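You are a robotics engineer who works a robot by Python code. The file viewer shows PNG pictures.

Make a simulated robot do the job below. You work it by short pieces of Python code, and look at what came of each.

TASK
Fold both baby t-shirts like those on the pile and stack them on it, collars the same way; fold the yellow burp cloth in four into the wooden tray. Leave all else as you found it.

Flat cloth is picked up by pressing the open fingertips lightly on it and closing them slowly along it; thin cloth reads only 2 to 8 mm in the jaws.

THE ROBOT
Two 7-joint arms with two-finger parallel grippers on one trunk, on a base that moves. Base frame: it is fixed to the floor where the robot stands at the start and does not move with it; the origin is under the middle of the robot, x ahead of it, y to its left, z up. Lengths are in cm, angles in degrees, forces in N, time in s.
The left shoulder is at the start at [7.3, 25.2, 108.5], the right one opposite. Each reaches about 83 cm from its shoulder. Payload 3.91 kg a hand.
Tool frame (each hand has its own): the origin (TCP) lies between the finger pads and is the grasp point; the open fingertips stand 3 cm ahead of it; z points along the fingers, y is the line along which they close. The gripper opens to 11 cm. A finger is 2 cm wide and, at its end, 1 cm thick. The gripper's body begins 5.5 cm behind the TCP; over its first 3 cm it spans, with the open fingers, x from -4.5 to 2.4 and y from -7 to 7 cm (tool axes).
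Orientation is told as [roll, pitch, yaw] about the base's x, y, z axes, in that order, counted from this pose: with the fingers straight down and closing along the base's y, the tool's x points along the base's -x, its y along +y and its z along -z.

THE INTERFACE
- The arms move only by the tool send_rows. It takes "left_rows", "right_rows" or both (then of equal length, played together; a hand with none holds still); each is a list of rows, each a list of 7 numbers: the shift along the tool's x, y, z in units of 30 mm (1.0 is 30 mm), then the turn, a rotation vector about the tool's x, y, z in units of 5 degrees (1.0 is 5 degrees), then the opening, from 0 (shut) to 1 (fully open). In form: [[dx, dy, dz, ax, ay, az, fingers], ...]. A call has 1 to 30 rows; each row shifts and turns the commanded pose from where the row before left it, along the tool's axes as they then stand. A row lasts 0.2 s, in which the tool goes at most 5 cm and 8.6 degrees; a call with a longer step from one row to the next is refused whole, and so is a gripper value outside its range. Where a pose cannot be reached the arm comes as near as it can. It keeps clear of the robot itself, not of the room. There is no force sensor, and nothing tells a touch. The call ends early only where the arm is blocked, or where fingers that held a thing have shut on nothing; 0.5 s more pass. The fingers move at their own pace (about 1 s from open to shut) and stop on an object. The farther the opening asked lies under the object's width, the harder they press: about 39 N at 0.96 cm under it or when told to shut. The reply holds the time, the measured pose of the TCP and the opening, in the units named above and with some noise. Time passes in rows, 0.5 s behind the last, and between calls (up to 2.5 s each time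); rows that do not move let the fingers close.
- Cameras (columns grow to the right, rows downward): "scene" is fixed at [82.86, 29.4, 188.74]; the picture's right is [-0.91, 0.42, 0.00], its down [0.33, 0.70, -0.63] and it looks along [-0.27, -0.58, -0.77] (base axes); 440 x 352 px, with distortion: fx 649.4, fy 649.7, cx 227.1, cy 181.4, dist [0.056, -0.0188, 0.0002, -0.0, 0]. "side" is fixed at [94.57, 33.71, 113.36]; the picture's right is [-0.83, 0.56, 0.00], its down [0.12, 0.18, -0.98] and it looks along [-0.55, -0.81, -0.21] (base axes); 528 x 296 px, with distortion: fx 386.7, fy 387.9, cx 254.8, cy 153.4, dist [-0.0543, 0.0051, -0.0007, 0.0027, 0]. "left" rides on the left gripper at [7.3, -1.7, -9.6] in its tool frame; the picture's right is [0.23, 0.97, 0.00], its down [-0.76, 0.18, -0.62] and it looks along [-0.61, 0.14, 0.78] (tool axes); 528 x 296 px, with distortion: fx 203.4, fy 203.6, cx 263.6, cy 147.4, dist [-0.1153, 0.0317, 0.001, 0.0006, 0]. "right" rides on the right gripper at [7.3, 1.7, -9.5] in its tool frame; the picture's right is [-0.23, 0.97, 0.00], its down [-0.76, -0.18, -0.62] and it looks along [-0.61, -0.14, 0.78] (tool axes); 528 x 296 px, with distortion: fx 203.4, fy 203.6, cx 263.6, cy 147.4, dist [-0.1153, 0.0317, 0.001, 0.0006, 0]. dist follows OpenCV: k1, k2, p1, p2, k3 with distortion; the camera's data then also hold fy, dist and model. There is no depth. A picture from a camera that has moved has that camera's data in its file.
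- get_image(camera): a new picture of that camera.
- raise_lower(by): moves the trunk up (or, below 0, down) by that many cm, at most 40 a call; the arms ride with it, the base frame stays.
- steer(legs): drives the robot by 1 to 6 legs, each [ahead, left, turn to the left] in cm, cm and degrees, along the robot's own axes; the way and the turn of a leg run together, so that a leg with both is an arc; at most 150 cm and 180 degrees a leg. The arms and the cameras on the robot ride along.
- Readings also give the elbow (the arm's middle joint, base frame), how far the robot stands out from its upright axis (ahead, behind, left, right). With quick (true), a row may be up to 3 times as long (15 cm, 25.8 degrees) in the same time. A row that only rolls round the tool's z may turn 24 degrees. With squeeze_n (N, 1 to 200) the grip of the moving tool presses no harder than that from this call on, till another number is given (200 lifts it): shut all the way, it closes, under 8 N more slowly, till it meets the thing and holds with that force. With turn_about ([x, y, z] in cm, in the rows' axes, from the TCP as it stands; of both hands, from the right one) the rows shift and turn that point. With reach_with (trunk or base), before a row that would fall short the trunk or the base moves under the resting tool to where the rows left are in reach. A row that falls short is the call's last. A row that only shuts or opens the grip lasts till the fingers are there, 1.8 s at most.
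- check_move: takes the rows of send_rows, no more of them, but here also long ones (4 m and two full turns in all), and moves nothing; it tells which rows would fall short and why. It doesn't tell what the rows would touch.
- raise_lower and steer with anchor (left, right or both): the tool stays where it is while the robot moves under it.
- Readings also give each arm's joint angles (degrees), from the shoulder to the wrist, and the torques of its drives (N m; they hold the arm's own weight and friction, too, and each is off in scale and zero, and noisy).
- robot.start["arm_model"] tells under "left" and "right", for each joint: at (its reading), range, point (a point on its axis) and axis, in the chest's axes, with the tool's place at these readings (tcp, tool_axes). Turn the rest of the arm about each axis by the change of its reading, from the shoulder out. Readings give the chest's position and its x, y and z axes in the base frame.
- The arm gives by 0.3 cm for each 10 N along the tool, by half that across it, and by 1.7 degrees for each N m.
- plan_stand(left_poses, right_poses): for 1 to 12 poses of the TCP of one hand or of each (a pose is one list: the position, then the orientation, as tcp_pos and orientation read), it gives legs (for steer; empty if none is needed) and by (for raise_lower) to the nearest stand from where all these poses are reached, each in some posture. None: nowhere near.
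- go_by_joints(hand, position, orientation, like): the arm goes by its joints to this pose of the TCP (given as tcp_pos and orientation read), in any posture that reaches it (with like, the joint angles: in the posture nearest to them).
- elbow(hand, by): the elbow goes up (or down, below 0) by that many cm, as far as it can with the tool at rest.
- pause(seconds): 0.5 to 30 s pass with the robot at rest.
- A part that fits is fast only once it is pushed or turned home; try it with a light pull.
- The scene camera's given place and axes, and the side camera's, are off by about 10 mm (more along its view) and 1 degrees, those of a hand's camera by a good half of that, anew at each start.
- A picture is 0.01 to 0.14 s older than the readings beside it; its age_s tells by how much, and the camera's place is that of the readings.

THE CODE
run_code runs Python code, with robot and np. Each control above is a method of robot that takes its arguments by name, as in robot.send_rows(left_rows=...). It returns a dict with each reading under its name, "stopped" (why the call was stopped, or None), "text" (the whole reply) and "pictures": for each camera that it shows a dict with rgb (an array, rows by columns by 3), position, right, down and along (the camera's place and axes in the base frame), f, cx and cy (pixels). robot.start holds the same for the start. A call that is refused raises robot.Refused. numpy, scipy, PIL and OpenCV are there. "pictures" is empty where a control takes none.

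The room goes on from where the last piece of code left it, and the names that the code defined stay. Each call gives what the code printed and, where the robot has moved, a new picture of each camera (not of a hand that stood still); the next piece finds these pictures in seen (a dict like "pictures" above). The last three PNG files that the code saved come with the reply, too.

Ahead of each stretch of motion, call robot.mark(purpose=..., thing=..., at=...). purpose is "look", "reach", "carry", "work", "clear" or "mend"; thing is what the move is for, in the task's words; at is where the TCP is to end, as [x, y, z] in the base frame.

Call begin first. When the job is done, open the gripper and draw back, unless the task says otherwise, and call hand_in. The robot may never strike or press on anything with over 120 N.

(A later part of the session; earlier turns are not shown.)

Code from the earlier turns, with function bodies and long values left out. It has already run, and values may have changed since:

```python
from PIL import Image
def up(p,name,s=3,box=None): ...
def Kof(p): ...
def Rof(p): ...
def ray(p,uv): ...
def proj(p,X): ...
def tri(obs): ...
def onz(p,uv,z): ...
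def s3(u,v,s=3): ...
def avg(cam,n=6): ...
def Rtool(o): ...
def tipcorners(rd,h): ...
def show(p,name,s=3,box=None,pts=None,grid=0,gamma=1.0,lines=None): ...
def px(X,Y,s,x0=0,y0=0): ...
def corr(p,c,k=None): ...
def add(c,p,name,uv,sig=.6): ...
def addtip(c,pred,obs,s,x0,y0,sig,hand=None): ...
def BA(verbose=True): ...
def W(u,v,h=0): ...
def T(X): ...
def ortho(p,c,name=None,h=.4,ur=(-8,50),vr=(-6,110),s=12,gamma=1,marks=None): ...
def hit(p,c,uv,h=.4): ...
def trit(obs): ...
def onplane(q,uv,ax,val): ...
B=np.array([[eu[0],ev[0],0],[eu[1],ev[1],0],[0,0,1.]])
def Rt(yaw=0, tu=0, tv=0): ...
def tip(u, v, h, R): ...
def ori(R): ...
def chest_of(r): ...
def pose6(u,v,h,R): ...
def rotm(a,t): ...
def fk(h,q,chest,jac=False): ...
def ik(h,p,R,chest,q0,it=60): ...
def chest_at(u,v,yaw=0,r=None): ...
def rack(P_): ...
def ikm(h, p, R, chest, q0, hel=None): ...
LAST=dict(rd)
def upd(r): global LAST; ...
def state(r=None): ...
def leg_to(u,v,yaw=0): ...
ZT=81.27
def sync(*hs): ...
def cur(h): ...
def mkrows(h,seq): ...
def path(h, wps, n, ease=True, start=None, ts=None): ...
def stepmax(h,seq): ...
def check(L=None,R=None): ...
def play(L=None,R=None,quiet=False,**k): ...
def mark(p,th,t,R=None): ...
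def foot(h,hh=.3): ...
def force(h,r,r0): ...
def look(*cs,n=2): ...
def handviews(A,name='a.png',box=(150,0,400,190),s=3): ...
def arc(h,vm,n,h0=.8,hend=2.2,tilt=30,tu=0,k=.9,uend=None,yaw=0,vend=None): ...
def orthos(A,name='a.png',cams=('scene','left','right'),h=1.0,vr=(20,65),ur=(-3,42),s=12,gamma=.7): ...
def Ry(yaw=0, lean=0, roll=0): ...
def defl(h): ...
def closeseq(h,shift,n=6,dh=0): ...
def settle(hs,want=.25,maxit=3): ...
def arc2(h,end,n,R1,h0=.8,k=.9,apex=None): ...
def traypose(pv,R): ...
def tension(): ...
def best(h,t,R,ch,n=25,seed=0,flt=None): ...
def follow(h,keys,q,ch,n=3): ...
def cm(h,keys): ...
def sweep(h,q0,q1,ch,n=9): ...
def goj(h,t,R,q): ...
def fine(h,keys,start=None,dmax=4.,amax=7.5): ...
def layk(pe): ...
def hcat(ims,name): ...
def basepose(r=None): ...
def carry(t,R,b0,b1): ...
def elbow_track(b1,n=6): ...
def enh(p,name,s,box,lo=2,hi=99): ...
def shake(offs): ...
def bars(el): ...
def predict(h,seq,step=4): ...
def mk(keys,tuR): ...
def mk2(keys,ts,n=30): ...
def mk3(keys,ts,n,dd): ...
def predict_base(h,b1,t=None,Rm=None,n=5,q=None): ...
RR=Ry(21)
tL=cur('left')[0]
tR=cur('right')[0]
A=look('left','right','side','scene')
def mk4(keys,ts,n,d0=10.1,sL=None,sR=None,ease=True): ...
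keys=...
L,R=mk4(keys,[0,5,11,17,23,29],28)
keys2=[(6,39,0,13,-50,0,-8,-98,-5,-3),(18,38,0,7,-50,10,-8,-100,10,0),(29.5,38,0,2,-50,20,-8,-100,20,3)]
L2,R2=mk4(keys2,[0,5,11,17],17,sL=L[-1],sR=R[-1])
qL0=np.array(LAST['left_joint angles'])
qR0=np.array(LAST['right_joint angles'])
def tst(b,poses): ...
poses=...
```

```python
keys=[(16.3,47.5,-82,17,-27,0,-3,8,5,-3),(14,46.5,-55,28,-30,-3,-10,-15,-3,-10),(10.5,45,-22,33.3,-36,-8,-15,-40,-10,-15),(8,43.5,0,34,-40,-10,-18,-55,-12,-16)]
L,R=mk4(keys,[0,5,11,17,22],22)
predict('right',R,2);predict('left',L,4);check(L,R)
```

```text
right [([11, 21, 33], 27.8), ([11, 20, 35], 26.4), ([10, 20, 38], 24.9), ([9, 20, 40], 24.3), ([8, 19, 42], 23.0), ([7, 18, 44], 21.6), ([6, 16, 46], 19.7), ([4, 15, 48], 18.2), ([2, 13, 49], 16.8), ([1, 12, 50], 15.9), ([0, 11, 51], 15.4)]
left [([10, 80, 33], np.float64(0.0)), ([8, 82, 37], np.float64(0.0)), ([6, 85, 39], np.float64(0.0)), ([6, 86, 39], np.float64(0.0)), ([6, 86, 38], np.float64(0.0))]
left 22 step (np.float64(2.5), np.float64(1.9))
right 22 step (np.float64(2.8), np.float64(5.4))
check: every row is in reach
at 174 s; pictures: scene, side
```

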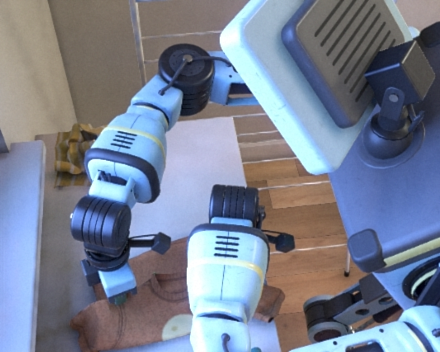

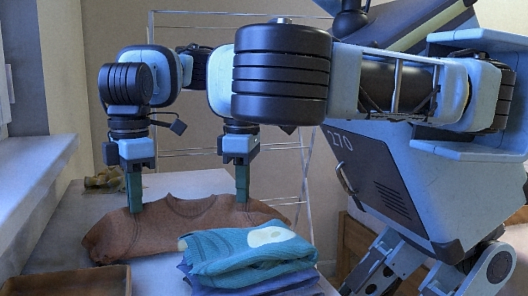

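```python
mark('carry','orange t-shirt',(28.5,28,2),Rt(-100,20,3));play(L,R);print(bars(LAST['right_elbow']))
if LAST['left_grip_width']>.1 and LAST['right_grip_width']>.1 and not LAST['stopped']:
    r=upd(robot.steer(legs=[leg_to(-38,45,0)]));sync();state()
A=look('left','right','side','scene')
Image.fromarray(np.hstack([show(A[c],None,2,(60,0,460,220),gamma=.6) for c in('left','right')])).save('a.png')
show(A['side'],'c.png',3,box=(120,20,420,290),gamma=.7)
```

```text
left tip [ 7.97 53.64 33.96] ori(table) [-20.1  -4.  -39.2] w 0.27 elb [ 6. 86. 38.] q [139, 32, -63, 104, -51, 102, -132]
right tip [ 7.92 33.39 33.96] ori(table) [-18.9  -6.  -54.2] w 0.34 elb [ 1. 11. 50.] q [166, 22, -98, 96, 140, -114, 130]
base [-28.9  45.5] -0.4 chest [26.98, -19.23, 109.59] t 179.1 stopped None rack 13
err {'left': [-0.04, 0.04, -0.04], 'right': [-0.08, -0.03, -0.04]}
14.8
left tip [-1.04 53.3  33.91] ori(table) [-20.3  -3.8 -38.8] w 0.27 elb [-3. 86. 38.] q [139, 31, -63, 104, -50, 102, -131]
right tip [-0.89 33.1  33.93] ori(table) [-19.   -6.  -53.7] w 0.34 elb [-7. 11. 50.] q [166, 22, -98, 96, 140, -114, 130]
base [-37.6  45.2] 0.5 chest [18.29, -16.96, 109.59] t 180.9 stopped None rack 13
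at 183 s; pictures: scene, right, left, side, a.png, c.png
```

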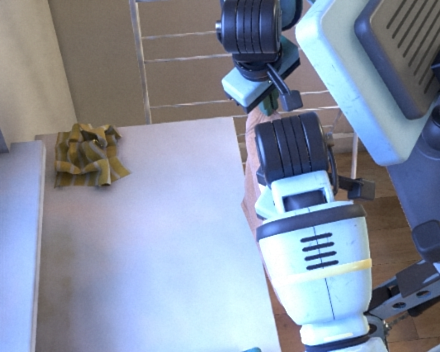

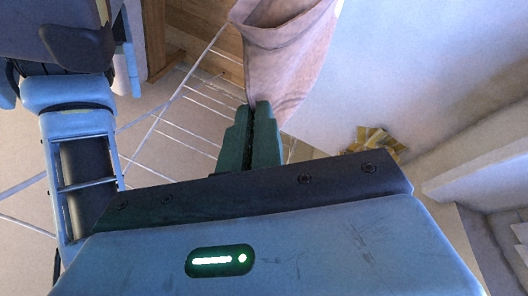

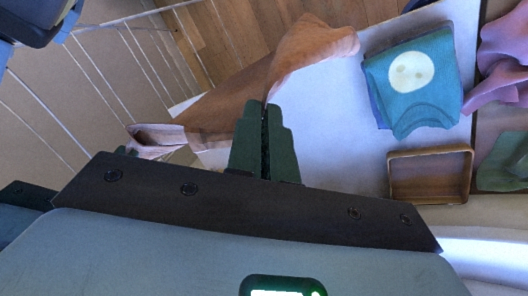

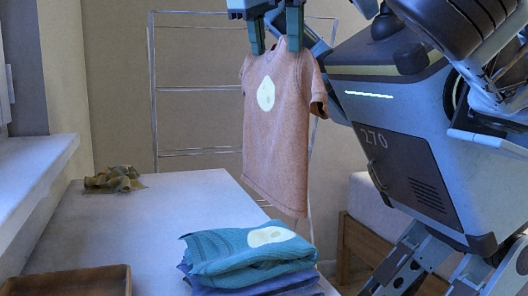

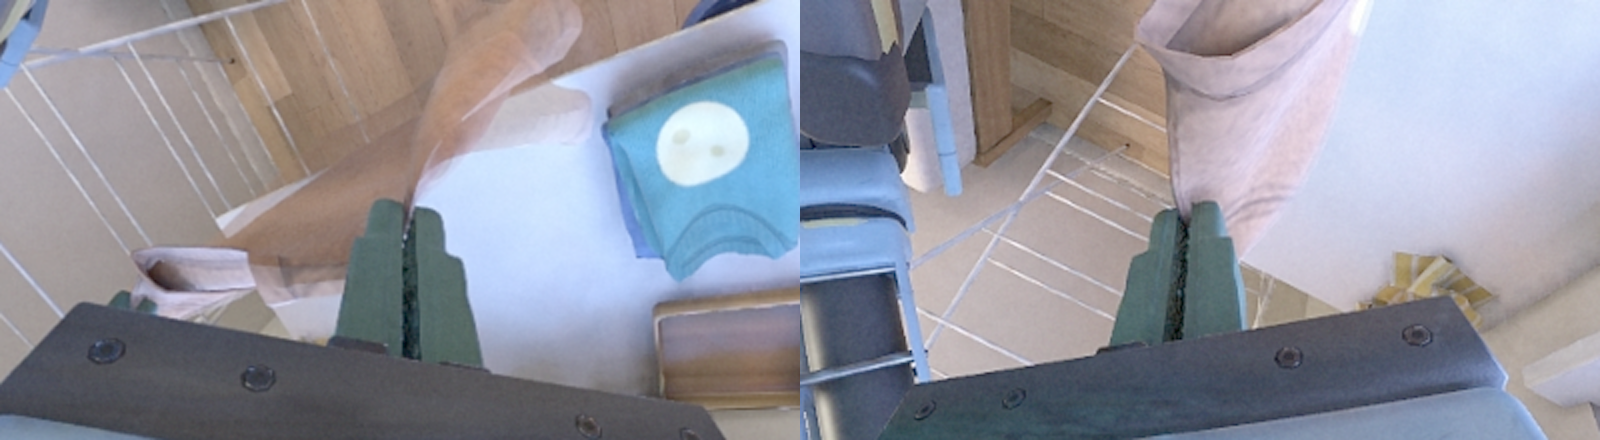

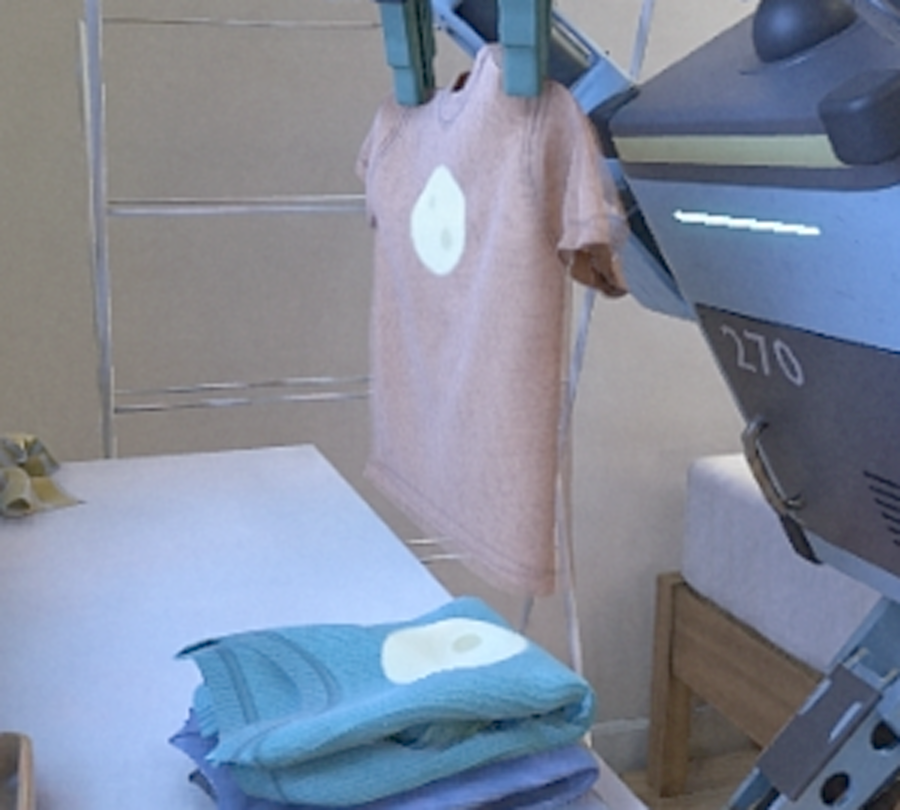

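```python
p=corr(A['side'],'side')
def atv(p,uv,v):
    a=T(onz(p,uv,ZT));b=T(onz(p,uv,ZT+10));s=(v-a[1])/(b[1]-a[1]);return (a+(b-a)*s).round(1)
print(atv(p,(304.5,218.5),56.5),atv(p,(241.5,177.5),30),atv(p,(294.5,52),53.3))
keys=[(-2.8,42.6,0,30,-41,-10,-17,-57,-12,-16),(-2,41.3,0,25,-43,-8,-16,-60,-10,-16),(6,39.5,0,20,-45,-2,-13,-70,-5,-11),(14,38.4,0,13,-46,5,-9,-82,0,-5),(22,38,0,6.5,-46,12,-7,-92,5,0),(28.3,38,0,2.2,-46,16,-7,-97,8,2)]
L,R=mk4(keys,[0,3,6,12,18,24,30],30,d0=10.2)
predict('right',R,2);predict('left',L,4);check(L,R)
```

```text
[-2.3 56.5  4.8] [ 2.3 30.   5.4] [-1.  53.3 33.6]
right [([-7, 10, 49], 13.7), ([-7, 9, 49], 12.8), ([-7, 8, 48], 11.7), ([-7, 7, 47], 10.6), ([-6, 6, 46], 9.7), ([-5, 6, 44], 9.5), ([-5, 5, 43], 9.4), ([-4, 5, 41], 9.9), ([-3, 5, 40], 11.0), ([-2, 6, 38], 12.5), ([-1, 6, 36], 14.1), ([0, 7, 35], 15.8), ([0, 8, 33], 17.3), ([1, 9, 32], 18.6), ([1, 10, 32], 19.5)]
left [([-3, 86, 37], np.float64(0.0)), ([-2, 86, 34], np.float64(0.0)), ([0, 84, 32], np.float64(0.0)), ([1, 81, 30], np.float64(0.0)), ([2, 79, 28], np.float64(0.0)), ([2, 77, 26], np.float64(0.0)), ([2, 75, 25], np.float64(0.0))]
left 30 step (np.float64(2.2), np.float64(1.7))
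right 30 step (np.float64(2.2), np.float64(3.0))
check: every row is in reach
at 185 s; pictures: scene, side
```

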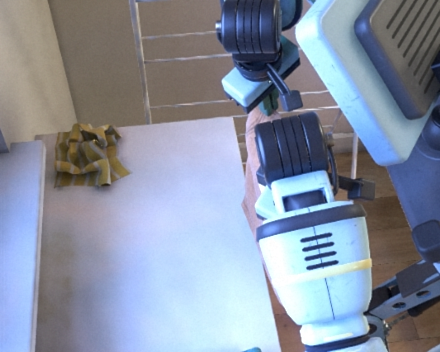

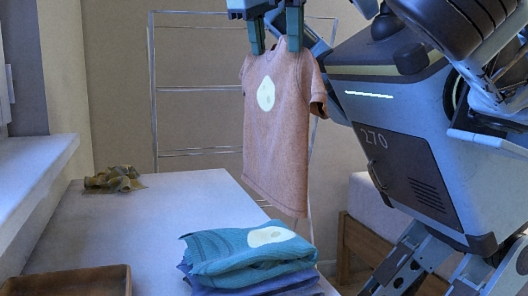

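```python
A=look('side','scene',n=1)
show(A['scene'],'a.png',6,box=(215,90,315,270),gamma=.7,grid=10)
print(trit([(A['side'],'side',(242,177.5)),(A['scene'],'scene',(242,203))]))
keys=[(-4,43.5,2,31,-41,-12,-18,-57,-15,-18),(-3.5,43,1,23,-43,-10,-19,-60,-14,-20),(4.5,41.3,0,17.5,-45,-4,-16,-68,-8,-16),(12.5,39.2,0,11.5,-46,3,-11,-80,-3,-8),(20,38.2,0,5.8,-46,9,-7,-92,1,0),(25.7,38,0,2.2,-46,12,-7,-97,3,2)]
L,R=mk4(keys,[0,3,7,13,19,25,30],30,d0=10.2)
predict('right',R,2);predict('left',L,4);check(L,R)
```

```text
(array([ 2.2, 29.5,  5.2]), [0.09, 0.09])
right [([-8, 10, 50], 14.4), ([-7, 10, 50], 14.2), ([-7, 10, 49], 14.0), ([-5, 10, 47], 13.9), ([-5, 10, 46], 13.3), ([-4, 9, 45], 12.8), ([-4, 9, 44], 12.4), ([-3, 8, 42], 11.8), ([-3, 7, 40], 11.9), ([-2, 6, 39], 12.5), ([-1, 6, 37], 13.6), ([-1, 7, 36], 14.8), ([0, 8, 34], 16.3), ([0, 8, 33], 17.6), ([1, 9, 32], 18.7)]
left [([-3, 87, 37], np.float64(0.0)), ([-3, 89, 32], np.float64(0.0)), ([-2, 87, 30], np.float64(0.0)), ([0, 84, 29], np.float64(0.0)), ([1, 81, 27], np.float64(0.0)), ([2, 78, 26], np.float64(0.0)), ([2, 76, 25], np.float64(0.0))]
left 30 step (np.float64(2.4), np.float64(1.8))
right 30 step (np.float64(2.4), np.float64(3.2))
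check: every row is in reach
at 185 s; pictures: scene, side, a.png
```

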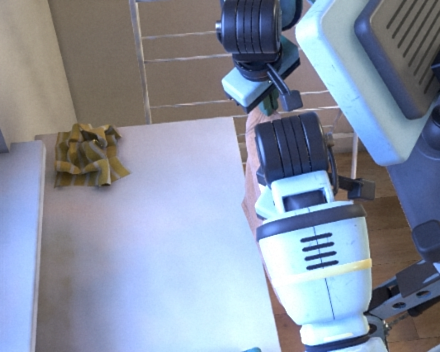

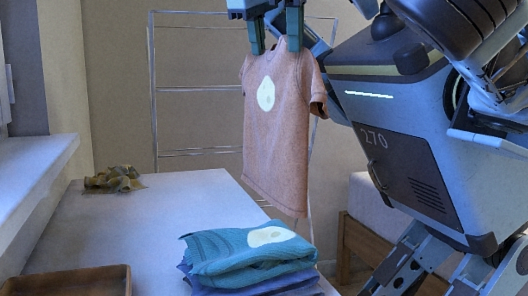

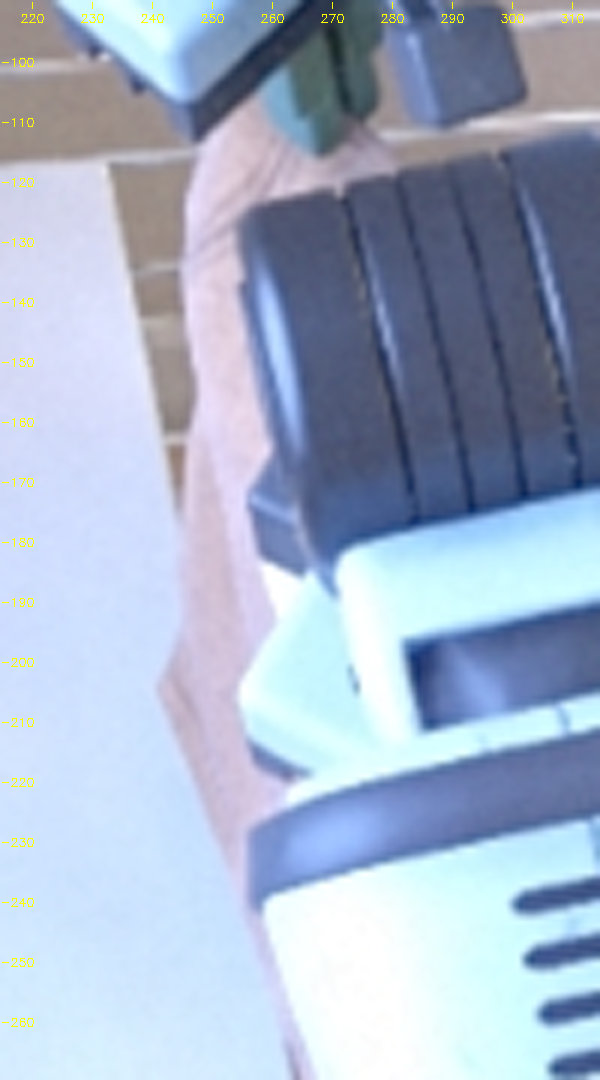

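```python
keys[0]=(-4.8,43.5,4,31,-41,-12,-18,-59,-15,-18);keys[1]=(-4.3,43,3,23,-43,-10,-19,-62,-14,-20)
L,R=mk4(keys,[0,3.5,8,14,20,25.5,30],30,d0=10.2)
if check(L,R):
    mark('carry','orange t-shirt',R[-1][0],R[-1][1]);play(L,R)
    A=look('left','right','side','scene')
    orthos(A,'a.png',cams=('scene','left','right'),h=.8,vr=(12,64),ur=(-6,36),s=10)
    show(A['side'],'c.png',5,box=(70,150,320,280),gamma=.7)
```

```text
left 30 step (np.float64(2.4), np.float64(1.8))
right 30 step (np.float64(2.6), np.float64(3.2))
check: every row is in reach
left tip [25.62 48.18  2.24] ori(table) [  3.9 -13.5 -46.5] w 0.27 elb [ 2. 75. 24.] q [115, 13, -88, 72, -102, 77, -167]
right tip [25.62 27.76  2.23] ori(table) [  2.7   2.4 -97. ] w 0.34 elb [ 1.  9. 31.] q [130, 25, -113, 72, 104, -72, 141]
base [-37.6  45.2] 0.5 chest [18.22, -16.97, 109.63] t 191.4 stopped None rack 17
err {'left': [-0.08, -0.02, 0.04], 'right': [-0.07, -0.04, 0.03]}
at 192 s; pictures: scene, right, left, side, a.png, c.png
```

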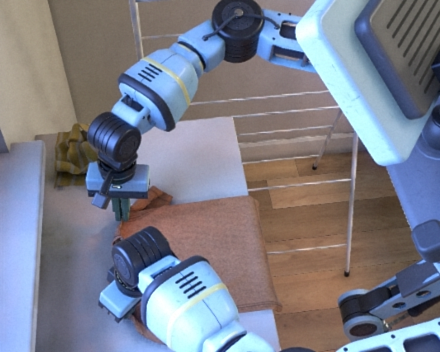

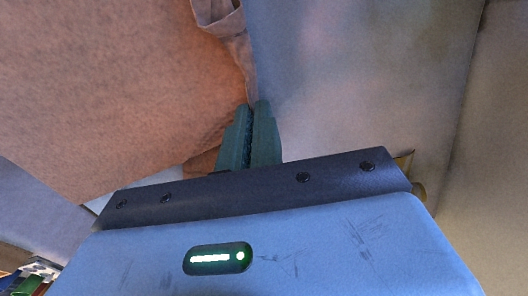

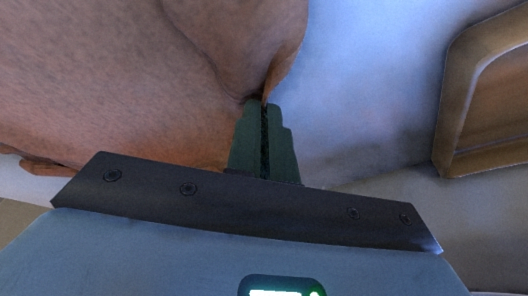

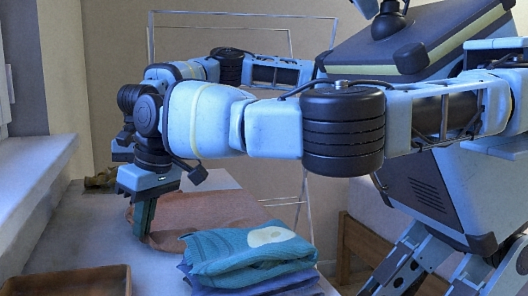

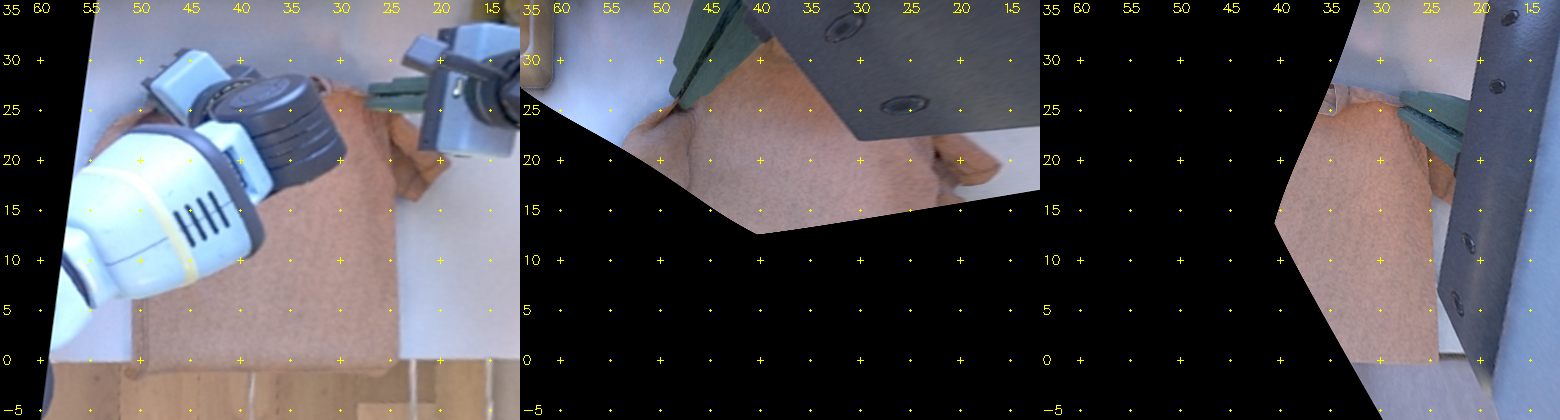

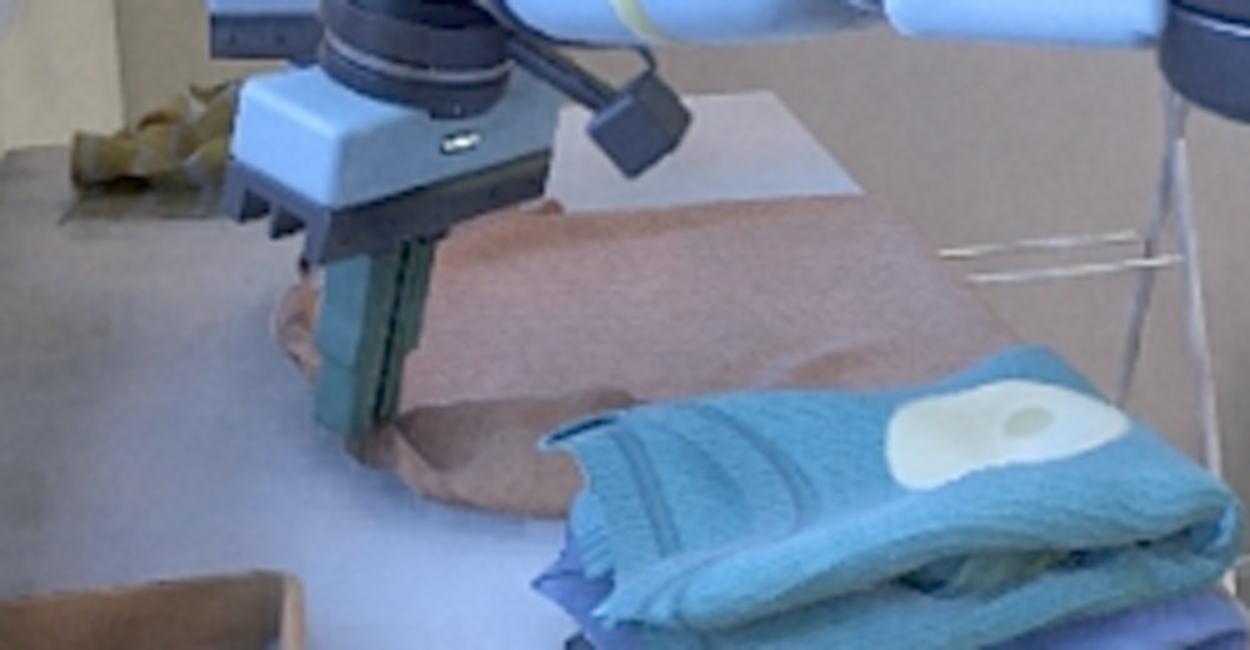

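```python
def relstroke(h,w=2.6,hh=1.7,st=2.2,sg=1):
    t,Rm,_=cur(h);y=B.T@Rm[:,1];y[2]=0;y=sg*y/np.linalg.norm(y);t0=np.array([t[0],t[1],hh])
    return [(t+(t0-t)*.5+y*w*.25,Rm,w*.5),(t0+y*w*.5,Rm,w),(t0+y*(w*.5+st*.5),Rm,w),(t0+y*(w*.5+st)+[0,0,.3],Rm,w)]
L=relstroke('left',st=1.8);R=relstroke('right')
L+=path('left',[(L[-1][0]+[-1,-.5,5],Rt(-40,10,-7),3),((9,46,14),Rt(-15),3)],12,start=L[-1])
R+=path('right',[(R[-1][0]+[-.5,0,5],Rt(-85,3,2),3),((21,23,11),Rt(-10),3)],12,start=R[-1])
predict('right',R,2);predict('left',L,4)
if check(L,R):
    mark('clear','orange t-shirt',R[-1][0],R[-1][1]);play(L,R)
    A=look('left','right','side','scene')
    orthos(A,'a.png',cams=('scene','left','right'),h=.8,vr=(12,64),ur=(-6,36),s=10)
    show(A['side'],'c.png',5,box=(70,150,320,280),gamma=.7)
    Image.fromarray(np.vstack([show(A[c],None,3,(60,0,460,200),gamma=.6) for c in('left','right')])).save('b.png')
```

```text
right [([1, 10, 31], 20.4), ([2, 11, 30], 22.1), ([1, 11, 32], 20.0), ([1, 10, 33], 18.8), ([0, 9, 34], 17.4), ([-1, 7, 34], 15.7), ([-2, 5, 35], 14.3), ([-3, 3, 35], 13.5)]
left [([2, 76, 25], np.float64(0.3)), ([2, 75, 28], np.float64(0.0)), ([2, 75, 31], np.float64(0.0)), ([2, 76, 32], np.float64(0.0))]
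left 16 step (np.float64(2.7), np.float64(3.6))
right 16 step (np.float64(2.5), np.float64(9.0))
check: every row is in reach
Traceback (most recent call last):
  File "code99", line 9, in <module>
    mark('clear','orange t-shirt',R[-1][0],R[-1][1]);play(L,R)
                                                     ~~~~^^^^^
  File "code16", line 45, in play
    r=upd(robot.send_rows(**kw))
          ~~~~~~~~~~~~~~~^^^^^^
Refused: row 9 steps farther than a row can; nothing moved
at 192 s; pictures: scene, side
```

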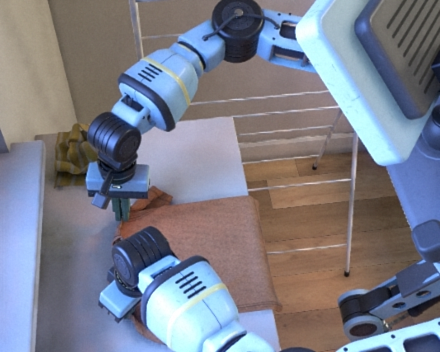

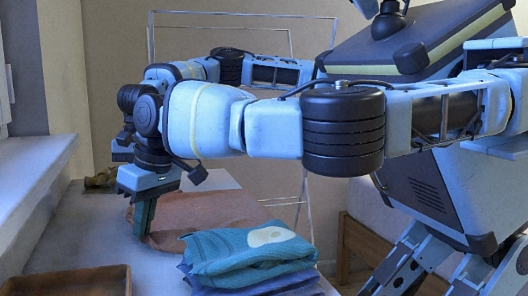

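```python
L=relstroke('left',st=1.8);R=relstroke('right')
L+=path('left',[(L[-1][0]+[-1,-.5,5],Rt(-40,10,-7),3),((9,46,14),Rt(-15),3)],14,start=L[-1])
R+=path('right',[(R[-1][0]+[-.5,0,5],Rt(-85,3,2),3),((21,23,11),Rt(-10),3)],14,start=R[-1])
if check(L,R):
    mark('clear','orange t-shirt',R[-1][0],R[-1][1]);play(L,R)
    A=look('left','right','side','scene')
    orthos(A,'a.png',cams=('scene','left','right'),h=.8,vr=(12,64),ur=(-6,36),s=10)
    show(A['side'],'c.png',5,box=(70,150,320,280),gamma=.7)
    Image.fromarray(np.vstack([show(A[c],None,3,(60,0,460,200),gamma=.6) for c in('left','right')])).save('b.png')
```

```text
left 18 step (np.float64(2.3), np.float64(3.1))
right 18 step (np.float64(2.3), np.float64(7.7))
check: every row is in reach
left tip [ 8.99 46.03 14.02] ori(table) [ -0.2  -0.2 -15. ] w 2.87 elb [ 2. 76. 32.] q [128, 14, -83, 96, -83, 97, -112]
right tip [20.96 22.97 11.04] ori(table) [ 0.1  0.2 -9.8] w 2.93 elb [-3.  3. 34.] q [137, 36, -105, 83, 104, -86, 55]
base [-37.6  45.2] 0.5 chest [18.22, -16.98, 109.6] t 196.0 stopped None rack 10
err {'left': [-0.01, 0.04, 0.02], 'right': [-0.03, -0.04, 0.04]}
at 196 s; pictures: scene, right, left, side, a.png, c.png, b.png
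```

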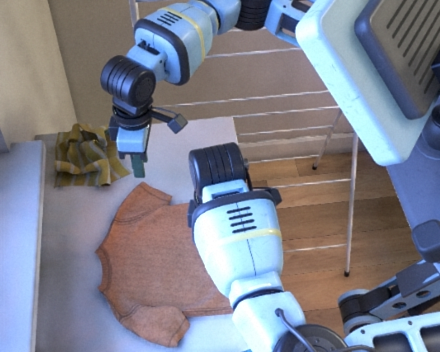

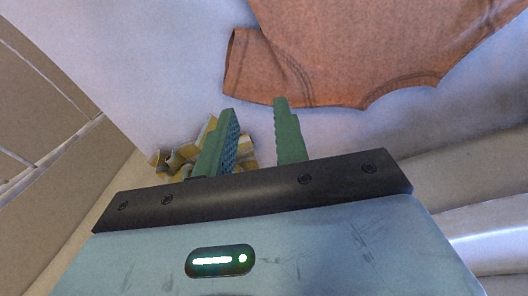

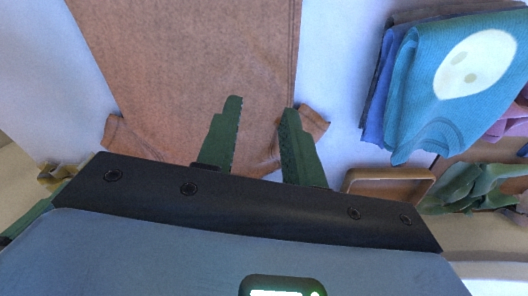

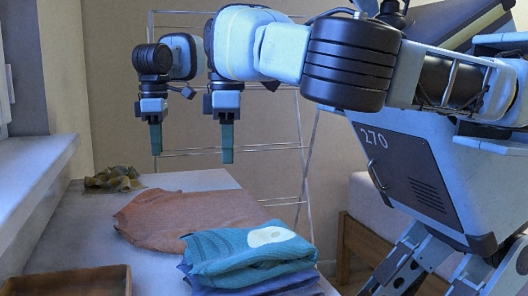

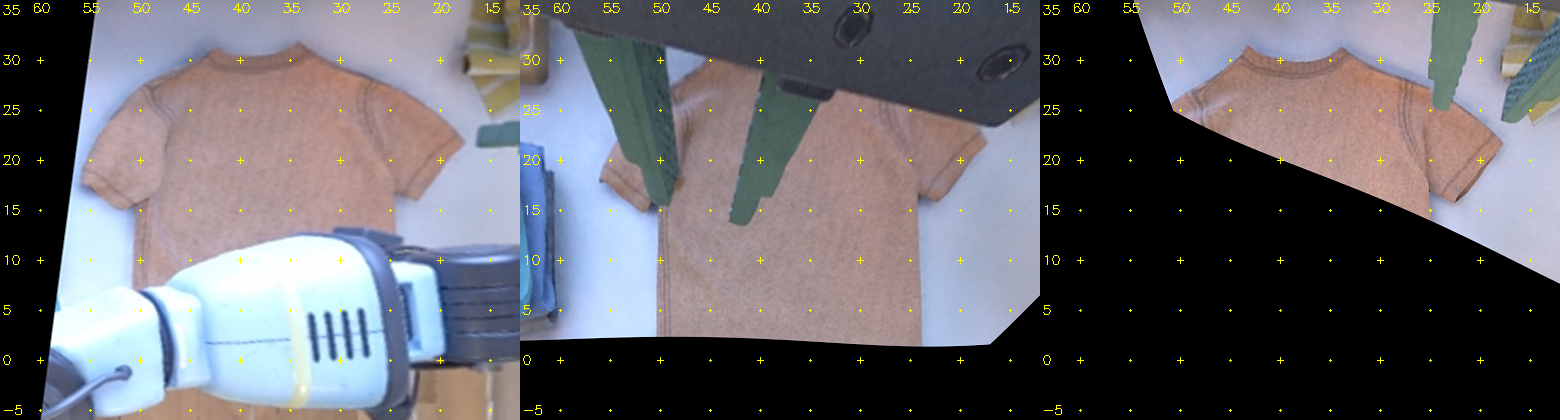

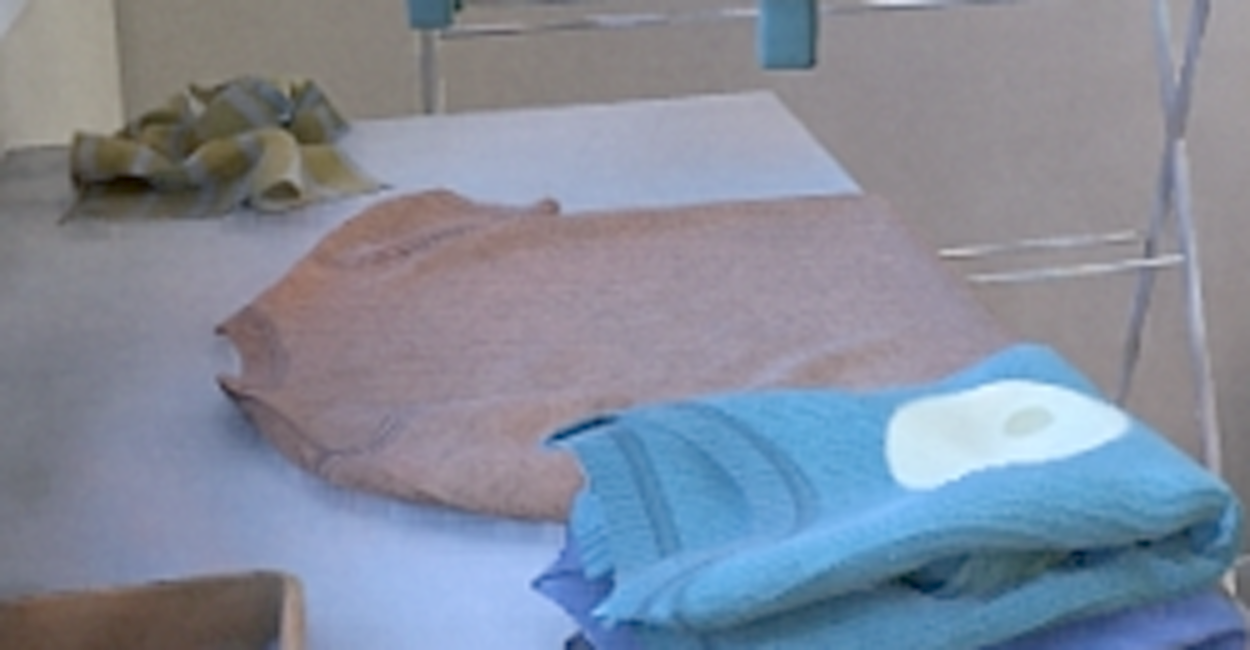

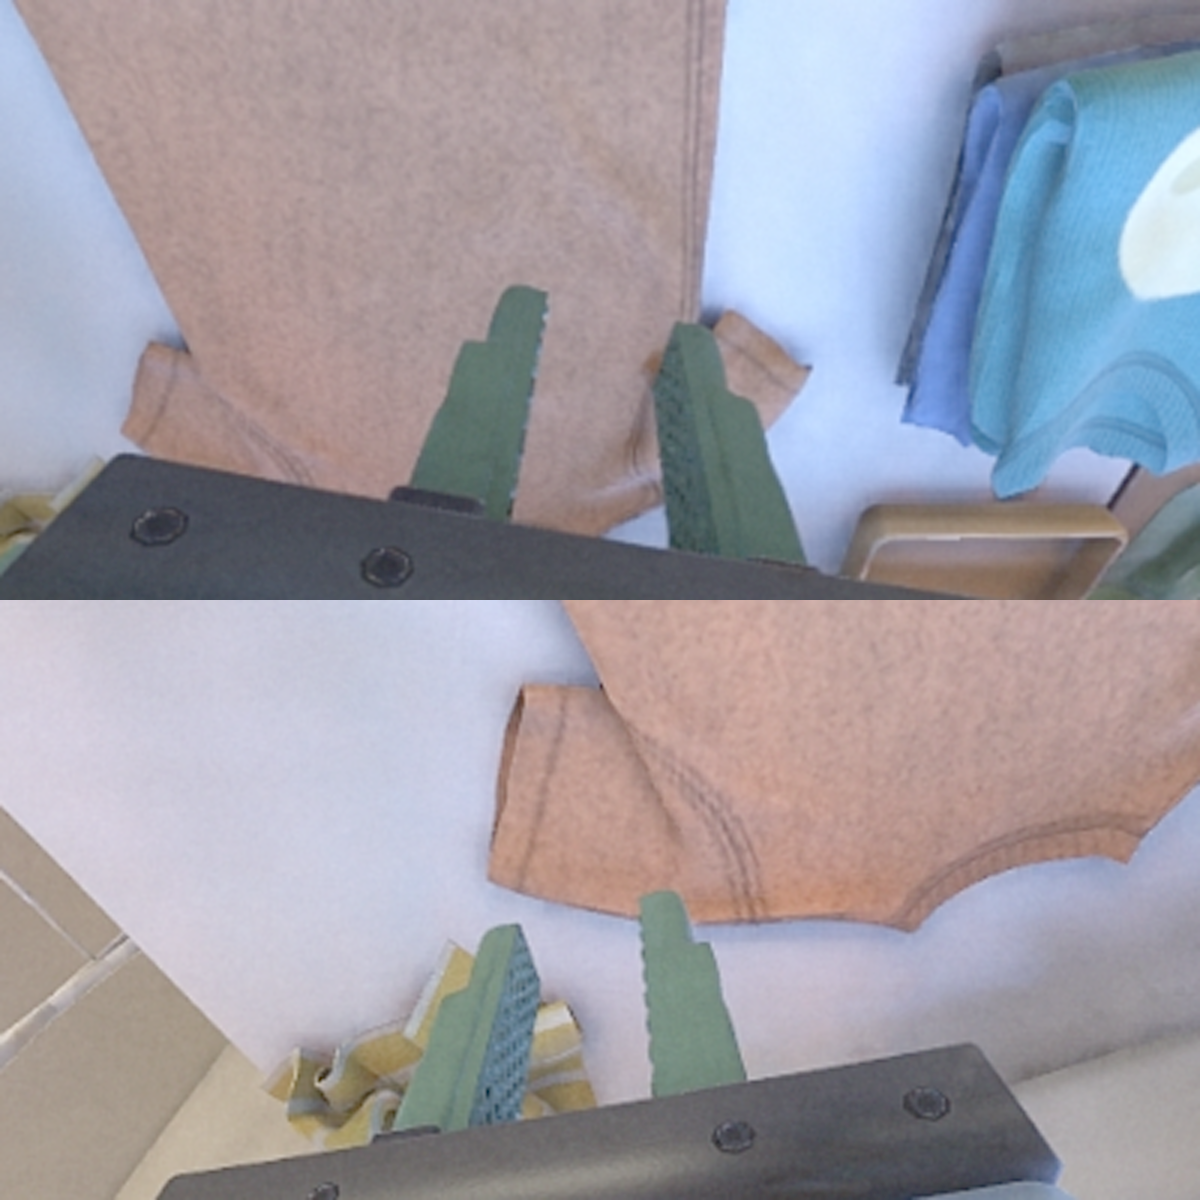

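```python
A_o=A
Image.fromarray(np.hstack([ortho(A[c],c,None,.9,(10,34),(13,37),25,.7) for c in('scene','right')])).save('b.png')
RR=Ry(-36);RL=Ry(0)
cR=np.array([19.4,19.6])+1.0*np.array([.59,.81]);print(cR)
R=path('right',[((cR[0],cR[1],3.2),RR,3)],11);L=path('left',[((3,31,8),Ry(-4),3),((1.4,25.0,3.0),RL,3)],11)
predict('right',R,3)
if check(L,R):
    mark('reach','orange t-shirt',(cR[0],cR[1],.6),RR);play(L,R)
    A=look('left','right')
    Image.fromarray(np.hstack([show(A[c],None,4,(170,0,360,170),gamma=.6) for c in('left','right')])).save('a.png')
    Image.fromarray(np.hstack([ortho(A['left'],'left',None,.8,(-6,10),(16,34),30,.7),ortho(A['right'],'right',None,.8,(12,28),(12,30),30,.7)])).save('c.png')
```

```text
[19.99 20.41]
right [([-3, 2, 34], 13.9), ([-3, 2, 33], 14.5), ([-3, 1, 32], 15.3)]
left 11 step (np.float64(2.8), np.float64(1.8))
right 11 step (np.float64(0.9), np.float64(2.9))
check: left hand would fall short: row 9, 10, 11 (row 9: the arm would meet the robot's body; short by 1.2 cm and 1.0 degrees; no clear posture reaches the last pose from here; it does with the base -7.1 cm ahead and -7.1 to the left; it does with the tool turned by [-14.0, 5.0, 0.0] degrees about the base axes; with reach_with the robot looks for a place from which the rows are in reach)
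at 196 s; pictures: scene, side, b.png
```

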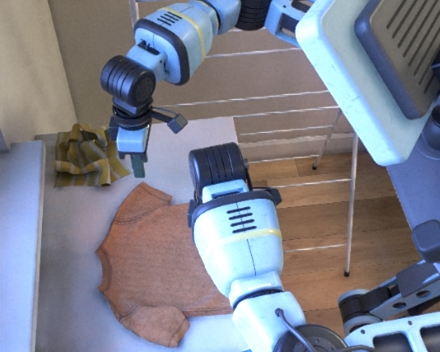

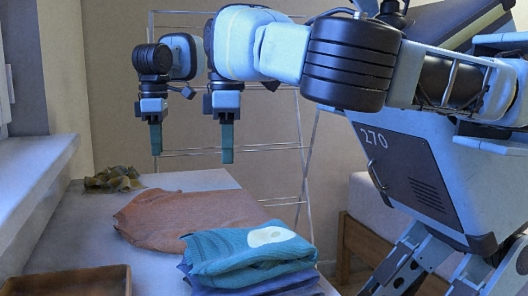

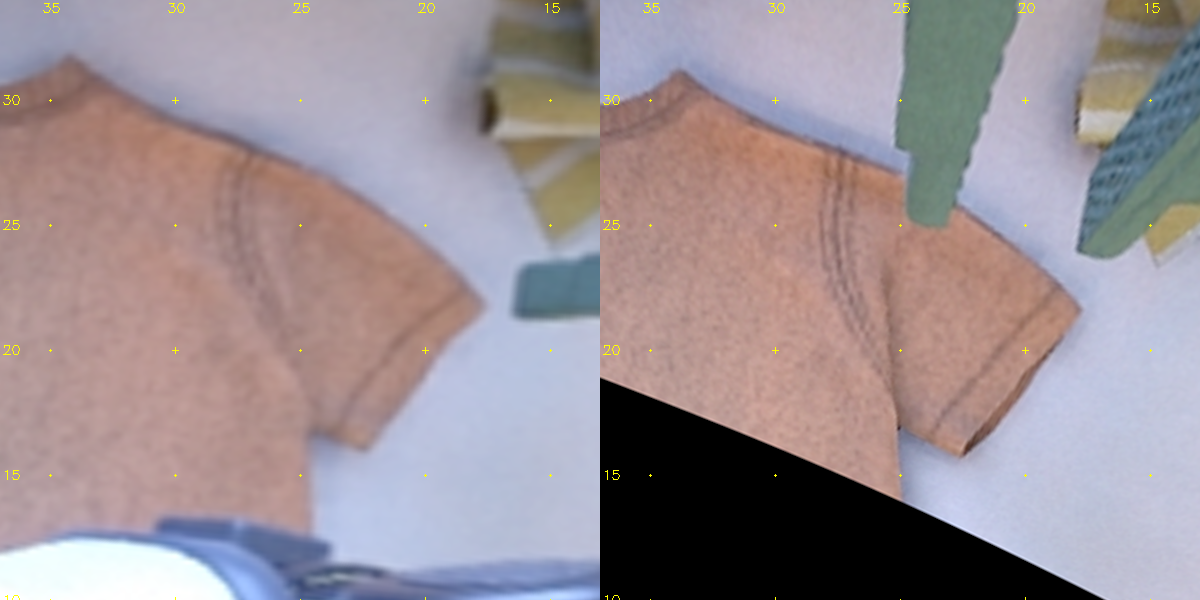

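```python
for yw,ln in[(0,15),(-12,14),(-18,16),(-22,20)]:
    RL=Ry(yw,ln);L=path('left',[((3.5,31,8),Ry(yw,ln*.7),3),((1.8,25.0,3.0),RL,3),((1.8,25.0,.7),RL,3)],12)
    print(yw,ln);check(L,None)
```

```text
0 15
left 12 step (np.float64(3.0), np.float64(3.0))
check: left hand would fall short: row 9, 10 (row 9: the arm would meet the robot's body; short by 3.0 cm and 1.0 degrees; no clear posture reaches the last pose from here; it does with the base -7.1 cm ahead and -7.1 to the left; it does with the tool turned by [-14.0, 4.0, -4.0] degrees about the base axes; with reach_with the robot looks for a place from which the rows are in reach)
-12 14
left 12 step (np.float64(3.0), np.float64(1.7))
check: left hand would fall short: row 9 (row 9: the arm would meet the robot's body; short by 1.7 cm and 1.0 degrees; no clear posture reaches the last pose from here; it does with the base -7.1 cm ahead and -7.1 to the left; it does with the tool turned by [-13.0, 7.0, -4.0] degrees about the base axes; with reach_with the robot looks for a place from which the rows are in reach)
-18 16
left 12 step (np.float64(3.0), np.float64(1.9))
check: left hand would fall short: row 9 (row 9: the arm would meet the robot's body; short by 0.9 cm and 0.0 degrees; the last pose is in reach with the trunk moved by 5.0 cm; with reach_with the robot looks for a place from which the rows are in reach)
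-22 20
left 12 step (np.float64(3.0), np.float64(2.6))
check: left hand would fall short: row 10 (row 10: the arm would meet the robot's body; short by 2.2 cm and 2.0 degrees; another posture of the arm reaches the last pose; with reach_with the robot looks for a place from which the rows are in reach)
at 196 s; pictures: scene, side
```

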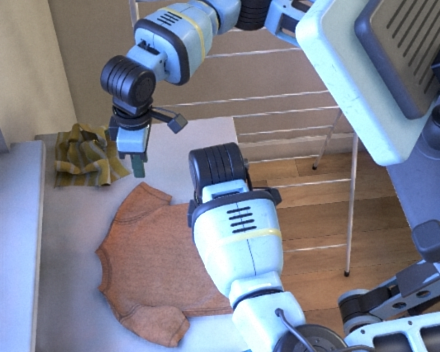

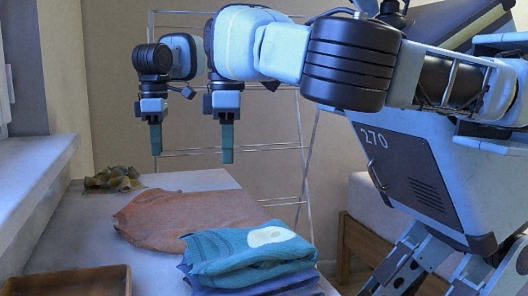

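```python
b0=basepose();b1=np.array([b0[0],b0[1],-6.]);e,_=carry(T(LAST['right_elbow']),np.eye(3),b0,b1);print(e.round(),bars(W(*e)))
mark('reach','orange t-shirt',(cR[0],cR[1],.6),RR)
r=upd(robot.steer(legs=[[0,0,float(-6-b0[2])]]));sync();state()
RL=Ry(0)
R=path('right',[((cR[0],cR[1],3.2),RR,3)],9);L=path('left',[((3,30,8),Ry(-4),3),((1.4,25.0,3.0),RL,3)],9)
predict('right',R,3)
if check(L+[((1.4,25,.6),RL,3)],R+[((cR[0],cR[1],.6),RR,3)]):
    play(L,R)
    A=look('left','right')
    Image.fromarray(np.hstack([show(A[c],None,4,(170,0,360,170),gamma=.6) for c in('left','right')])).save('a.png')
    Image.fromarray(np.hstack([ortho(A['left'],'left',None,.8,(-6,10),(16,34),30,.7),ortho(A['right'],'right',None,.8,(12,28),(12,30),30,.7)])).save('c.png')
```

```text
[-8. -1. 34.] 12.2
left tip [ 8.81 40.84 14.02] ori(table) [ -0.2  -0.1 -21.5] w 2.87 elb [ 5. 71. 32.] q [128, 14, -83, 96, -83, 98, -113]
right tip [18.1  16.59 11.07] ori(table) [  0.    0.1 -16.4] w 2.93 elb [-7. -1. 34.] q [137, 36, -105, 84, 104, -86, 56]
base [-37.8  45.4] -6.3 chest [18.05, -17.5, 109.62] t 197.0 stopped None rack 7
right [([-7, 0, 34], 13.3), ([-5, 2, 32], 15.0), ([-5, 3, 31], 16.4)]
left 10 step (np.float64(2.8), np.float64(3.7))
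right 10 step (np.float64(2.6), np.float64(2.7))
check: every row is in reach
left tip [ 1.35 24.92  3.02] ori(table) [ 0.3  0.2 -0.1] w 2.87 elb [ 3. 56. 26.] q [119, -13, -92, 78, -91, 88, -83]
right tip [19.94 20.39  3.18] ori(table) [  0.    0.  -35.9] w 2.93 elb [-5.  3. 31.] q [129, 29, -108, 79, 100, -78, 77]
base [-37.8  45.3] -6.3 chest [17.98, -17.54, 109.75] t 199.3 stopped None rack 11
err {'left': [-0.04, -0.1, 0.02], 'right': [-0.05, -0.02, -0.02]}
at 199 s; pictures: scene, right, left, side, a.png, c.png
```

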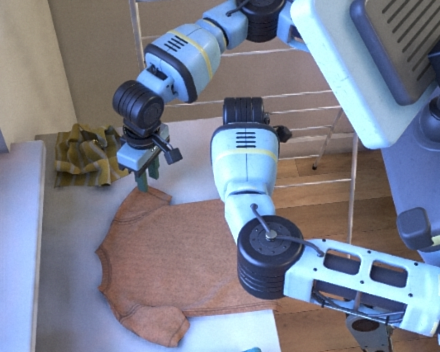

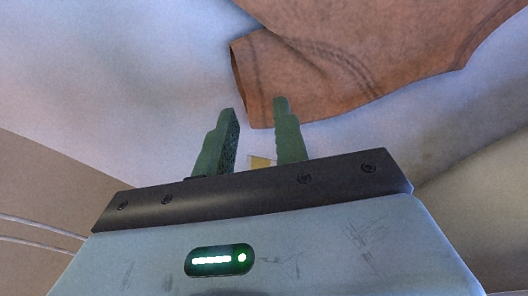

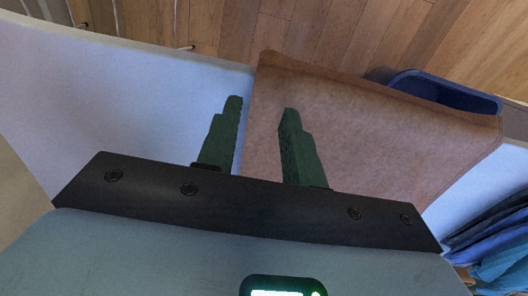

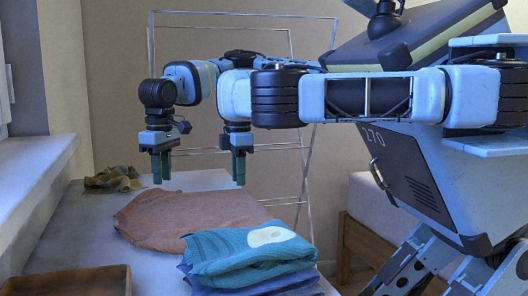

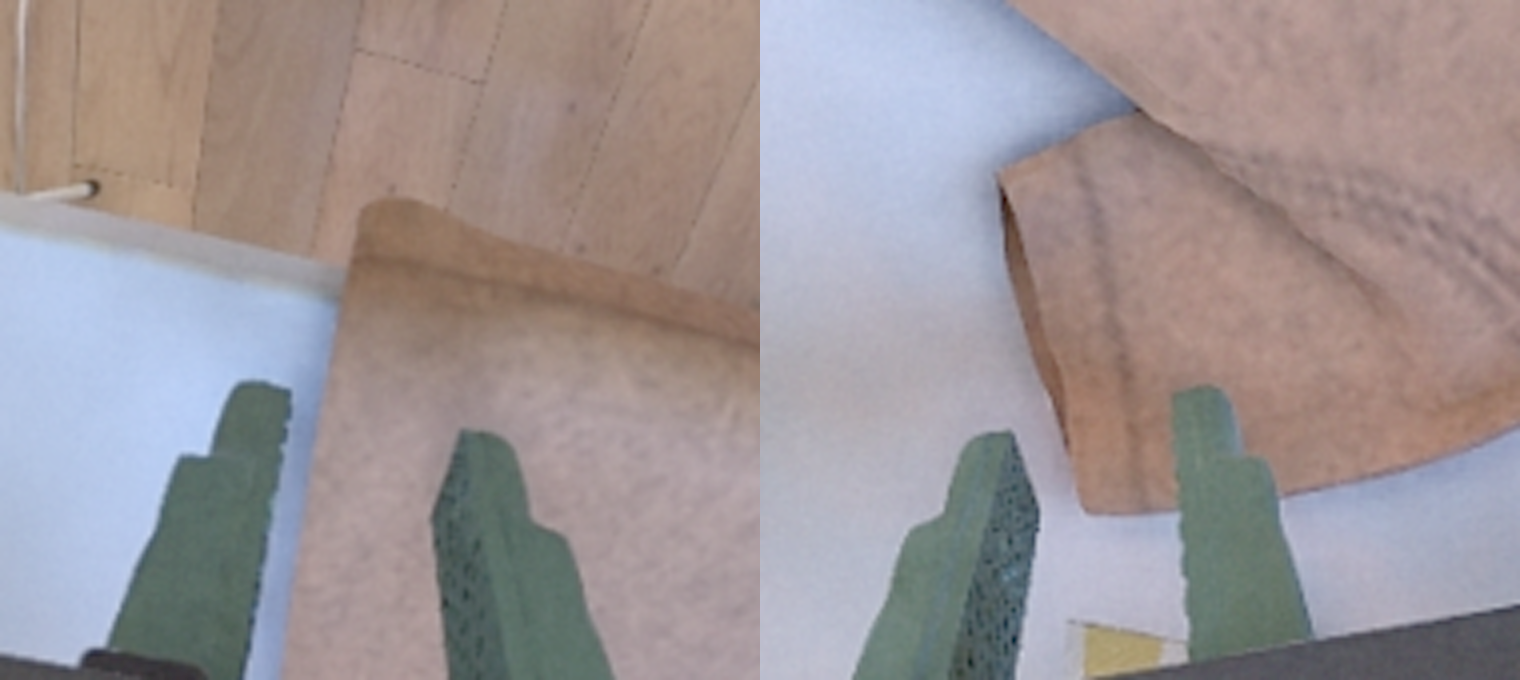

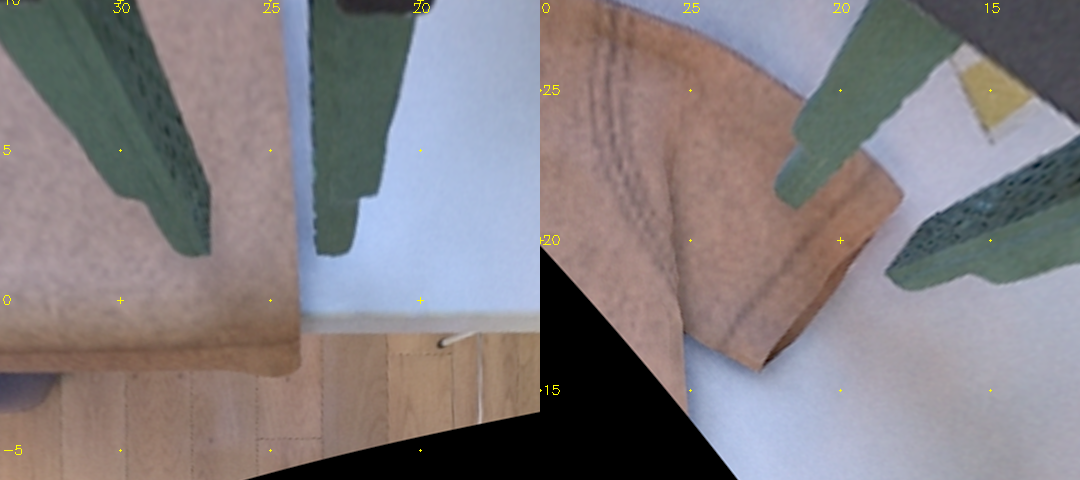

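```python
R=path('right',[((cR[0],cR[1],.55),RR,3)],4);L=path('left',[((1.5,25.1,.55),RL,3)],4)
play(L,R,quiet=True);print(defl('left'),defl('right'))
dh=settle(['left','right'],want=.22);print(dh)
mark('work','orange t-shirt',(20.7,40.5,2.6),Rt(25,5,-27))
play(closeseq('left',3*.4,6,dh['left']),closeseq('right',3*.4,6,dh['right']))
A=look('left','right')
Image.fromarray(np.hstack([show(A[c],None,4,(170,0,360,170),gamma=.6) for c in('left','right')])).save('a.png')
```

```text
0.23 0.04
deeper {'left': 0.23, 'right': 0.04}
{'left': 0.01999999999999999, 'right': 0.06999999999999998}
left tip [ 1.41 26.16  0.79] ori(table) [-0.2  0.  -0.2] w 0.22 elb [ 3. 57. 25.] q [117, -11, -94, 81, -93, 86, -82]
right tip [20.67 21.29  0.55] ori(table) [  0.2  -0.2 -35.9] w 0.5 elb [-4.  4. 29.] q [126, 27, -108, 76, 98, -76, 77]
base [-37.8  45.3] -6.3 chest [17.93, -17.53, 109.74] t 202.8 stopped None rack 13
err {'left': [-0.09, -0.13, 0.22], 'right': [-0.04, -0.09, 0.23]}
at 203 s; pictures: scene, right, left, side, a.png
```

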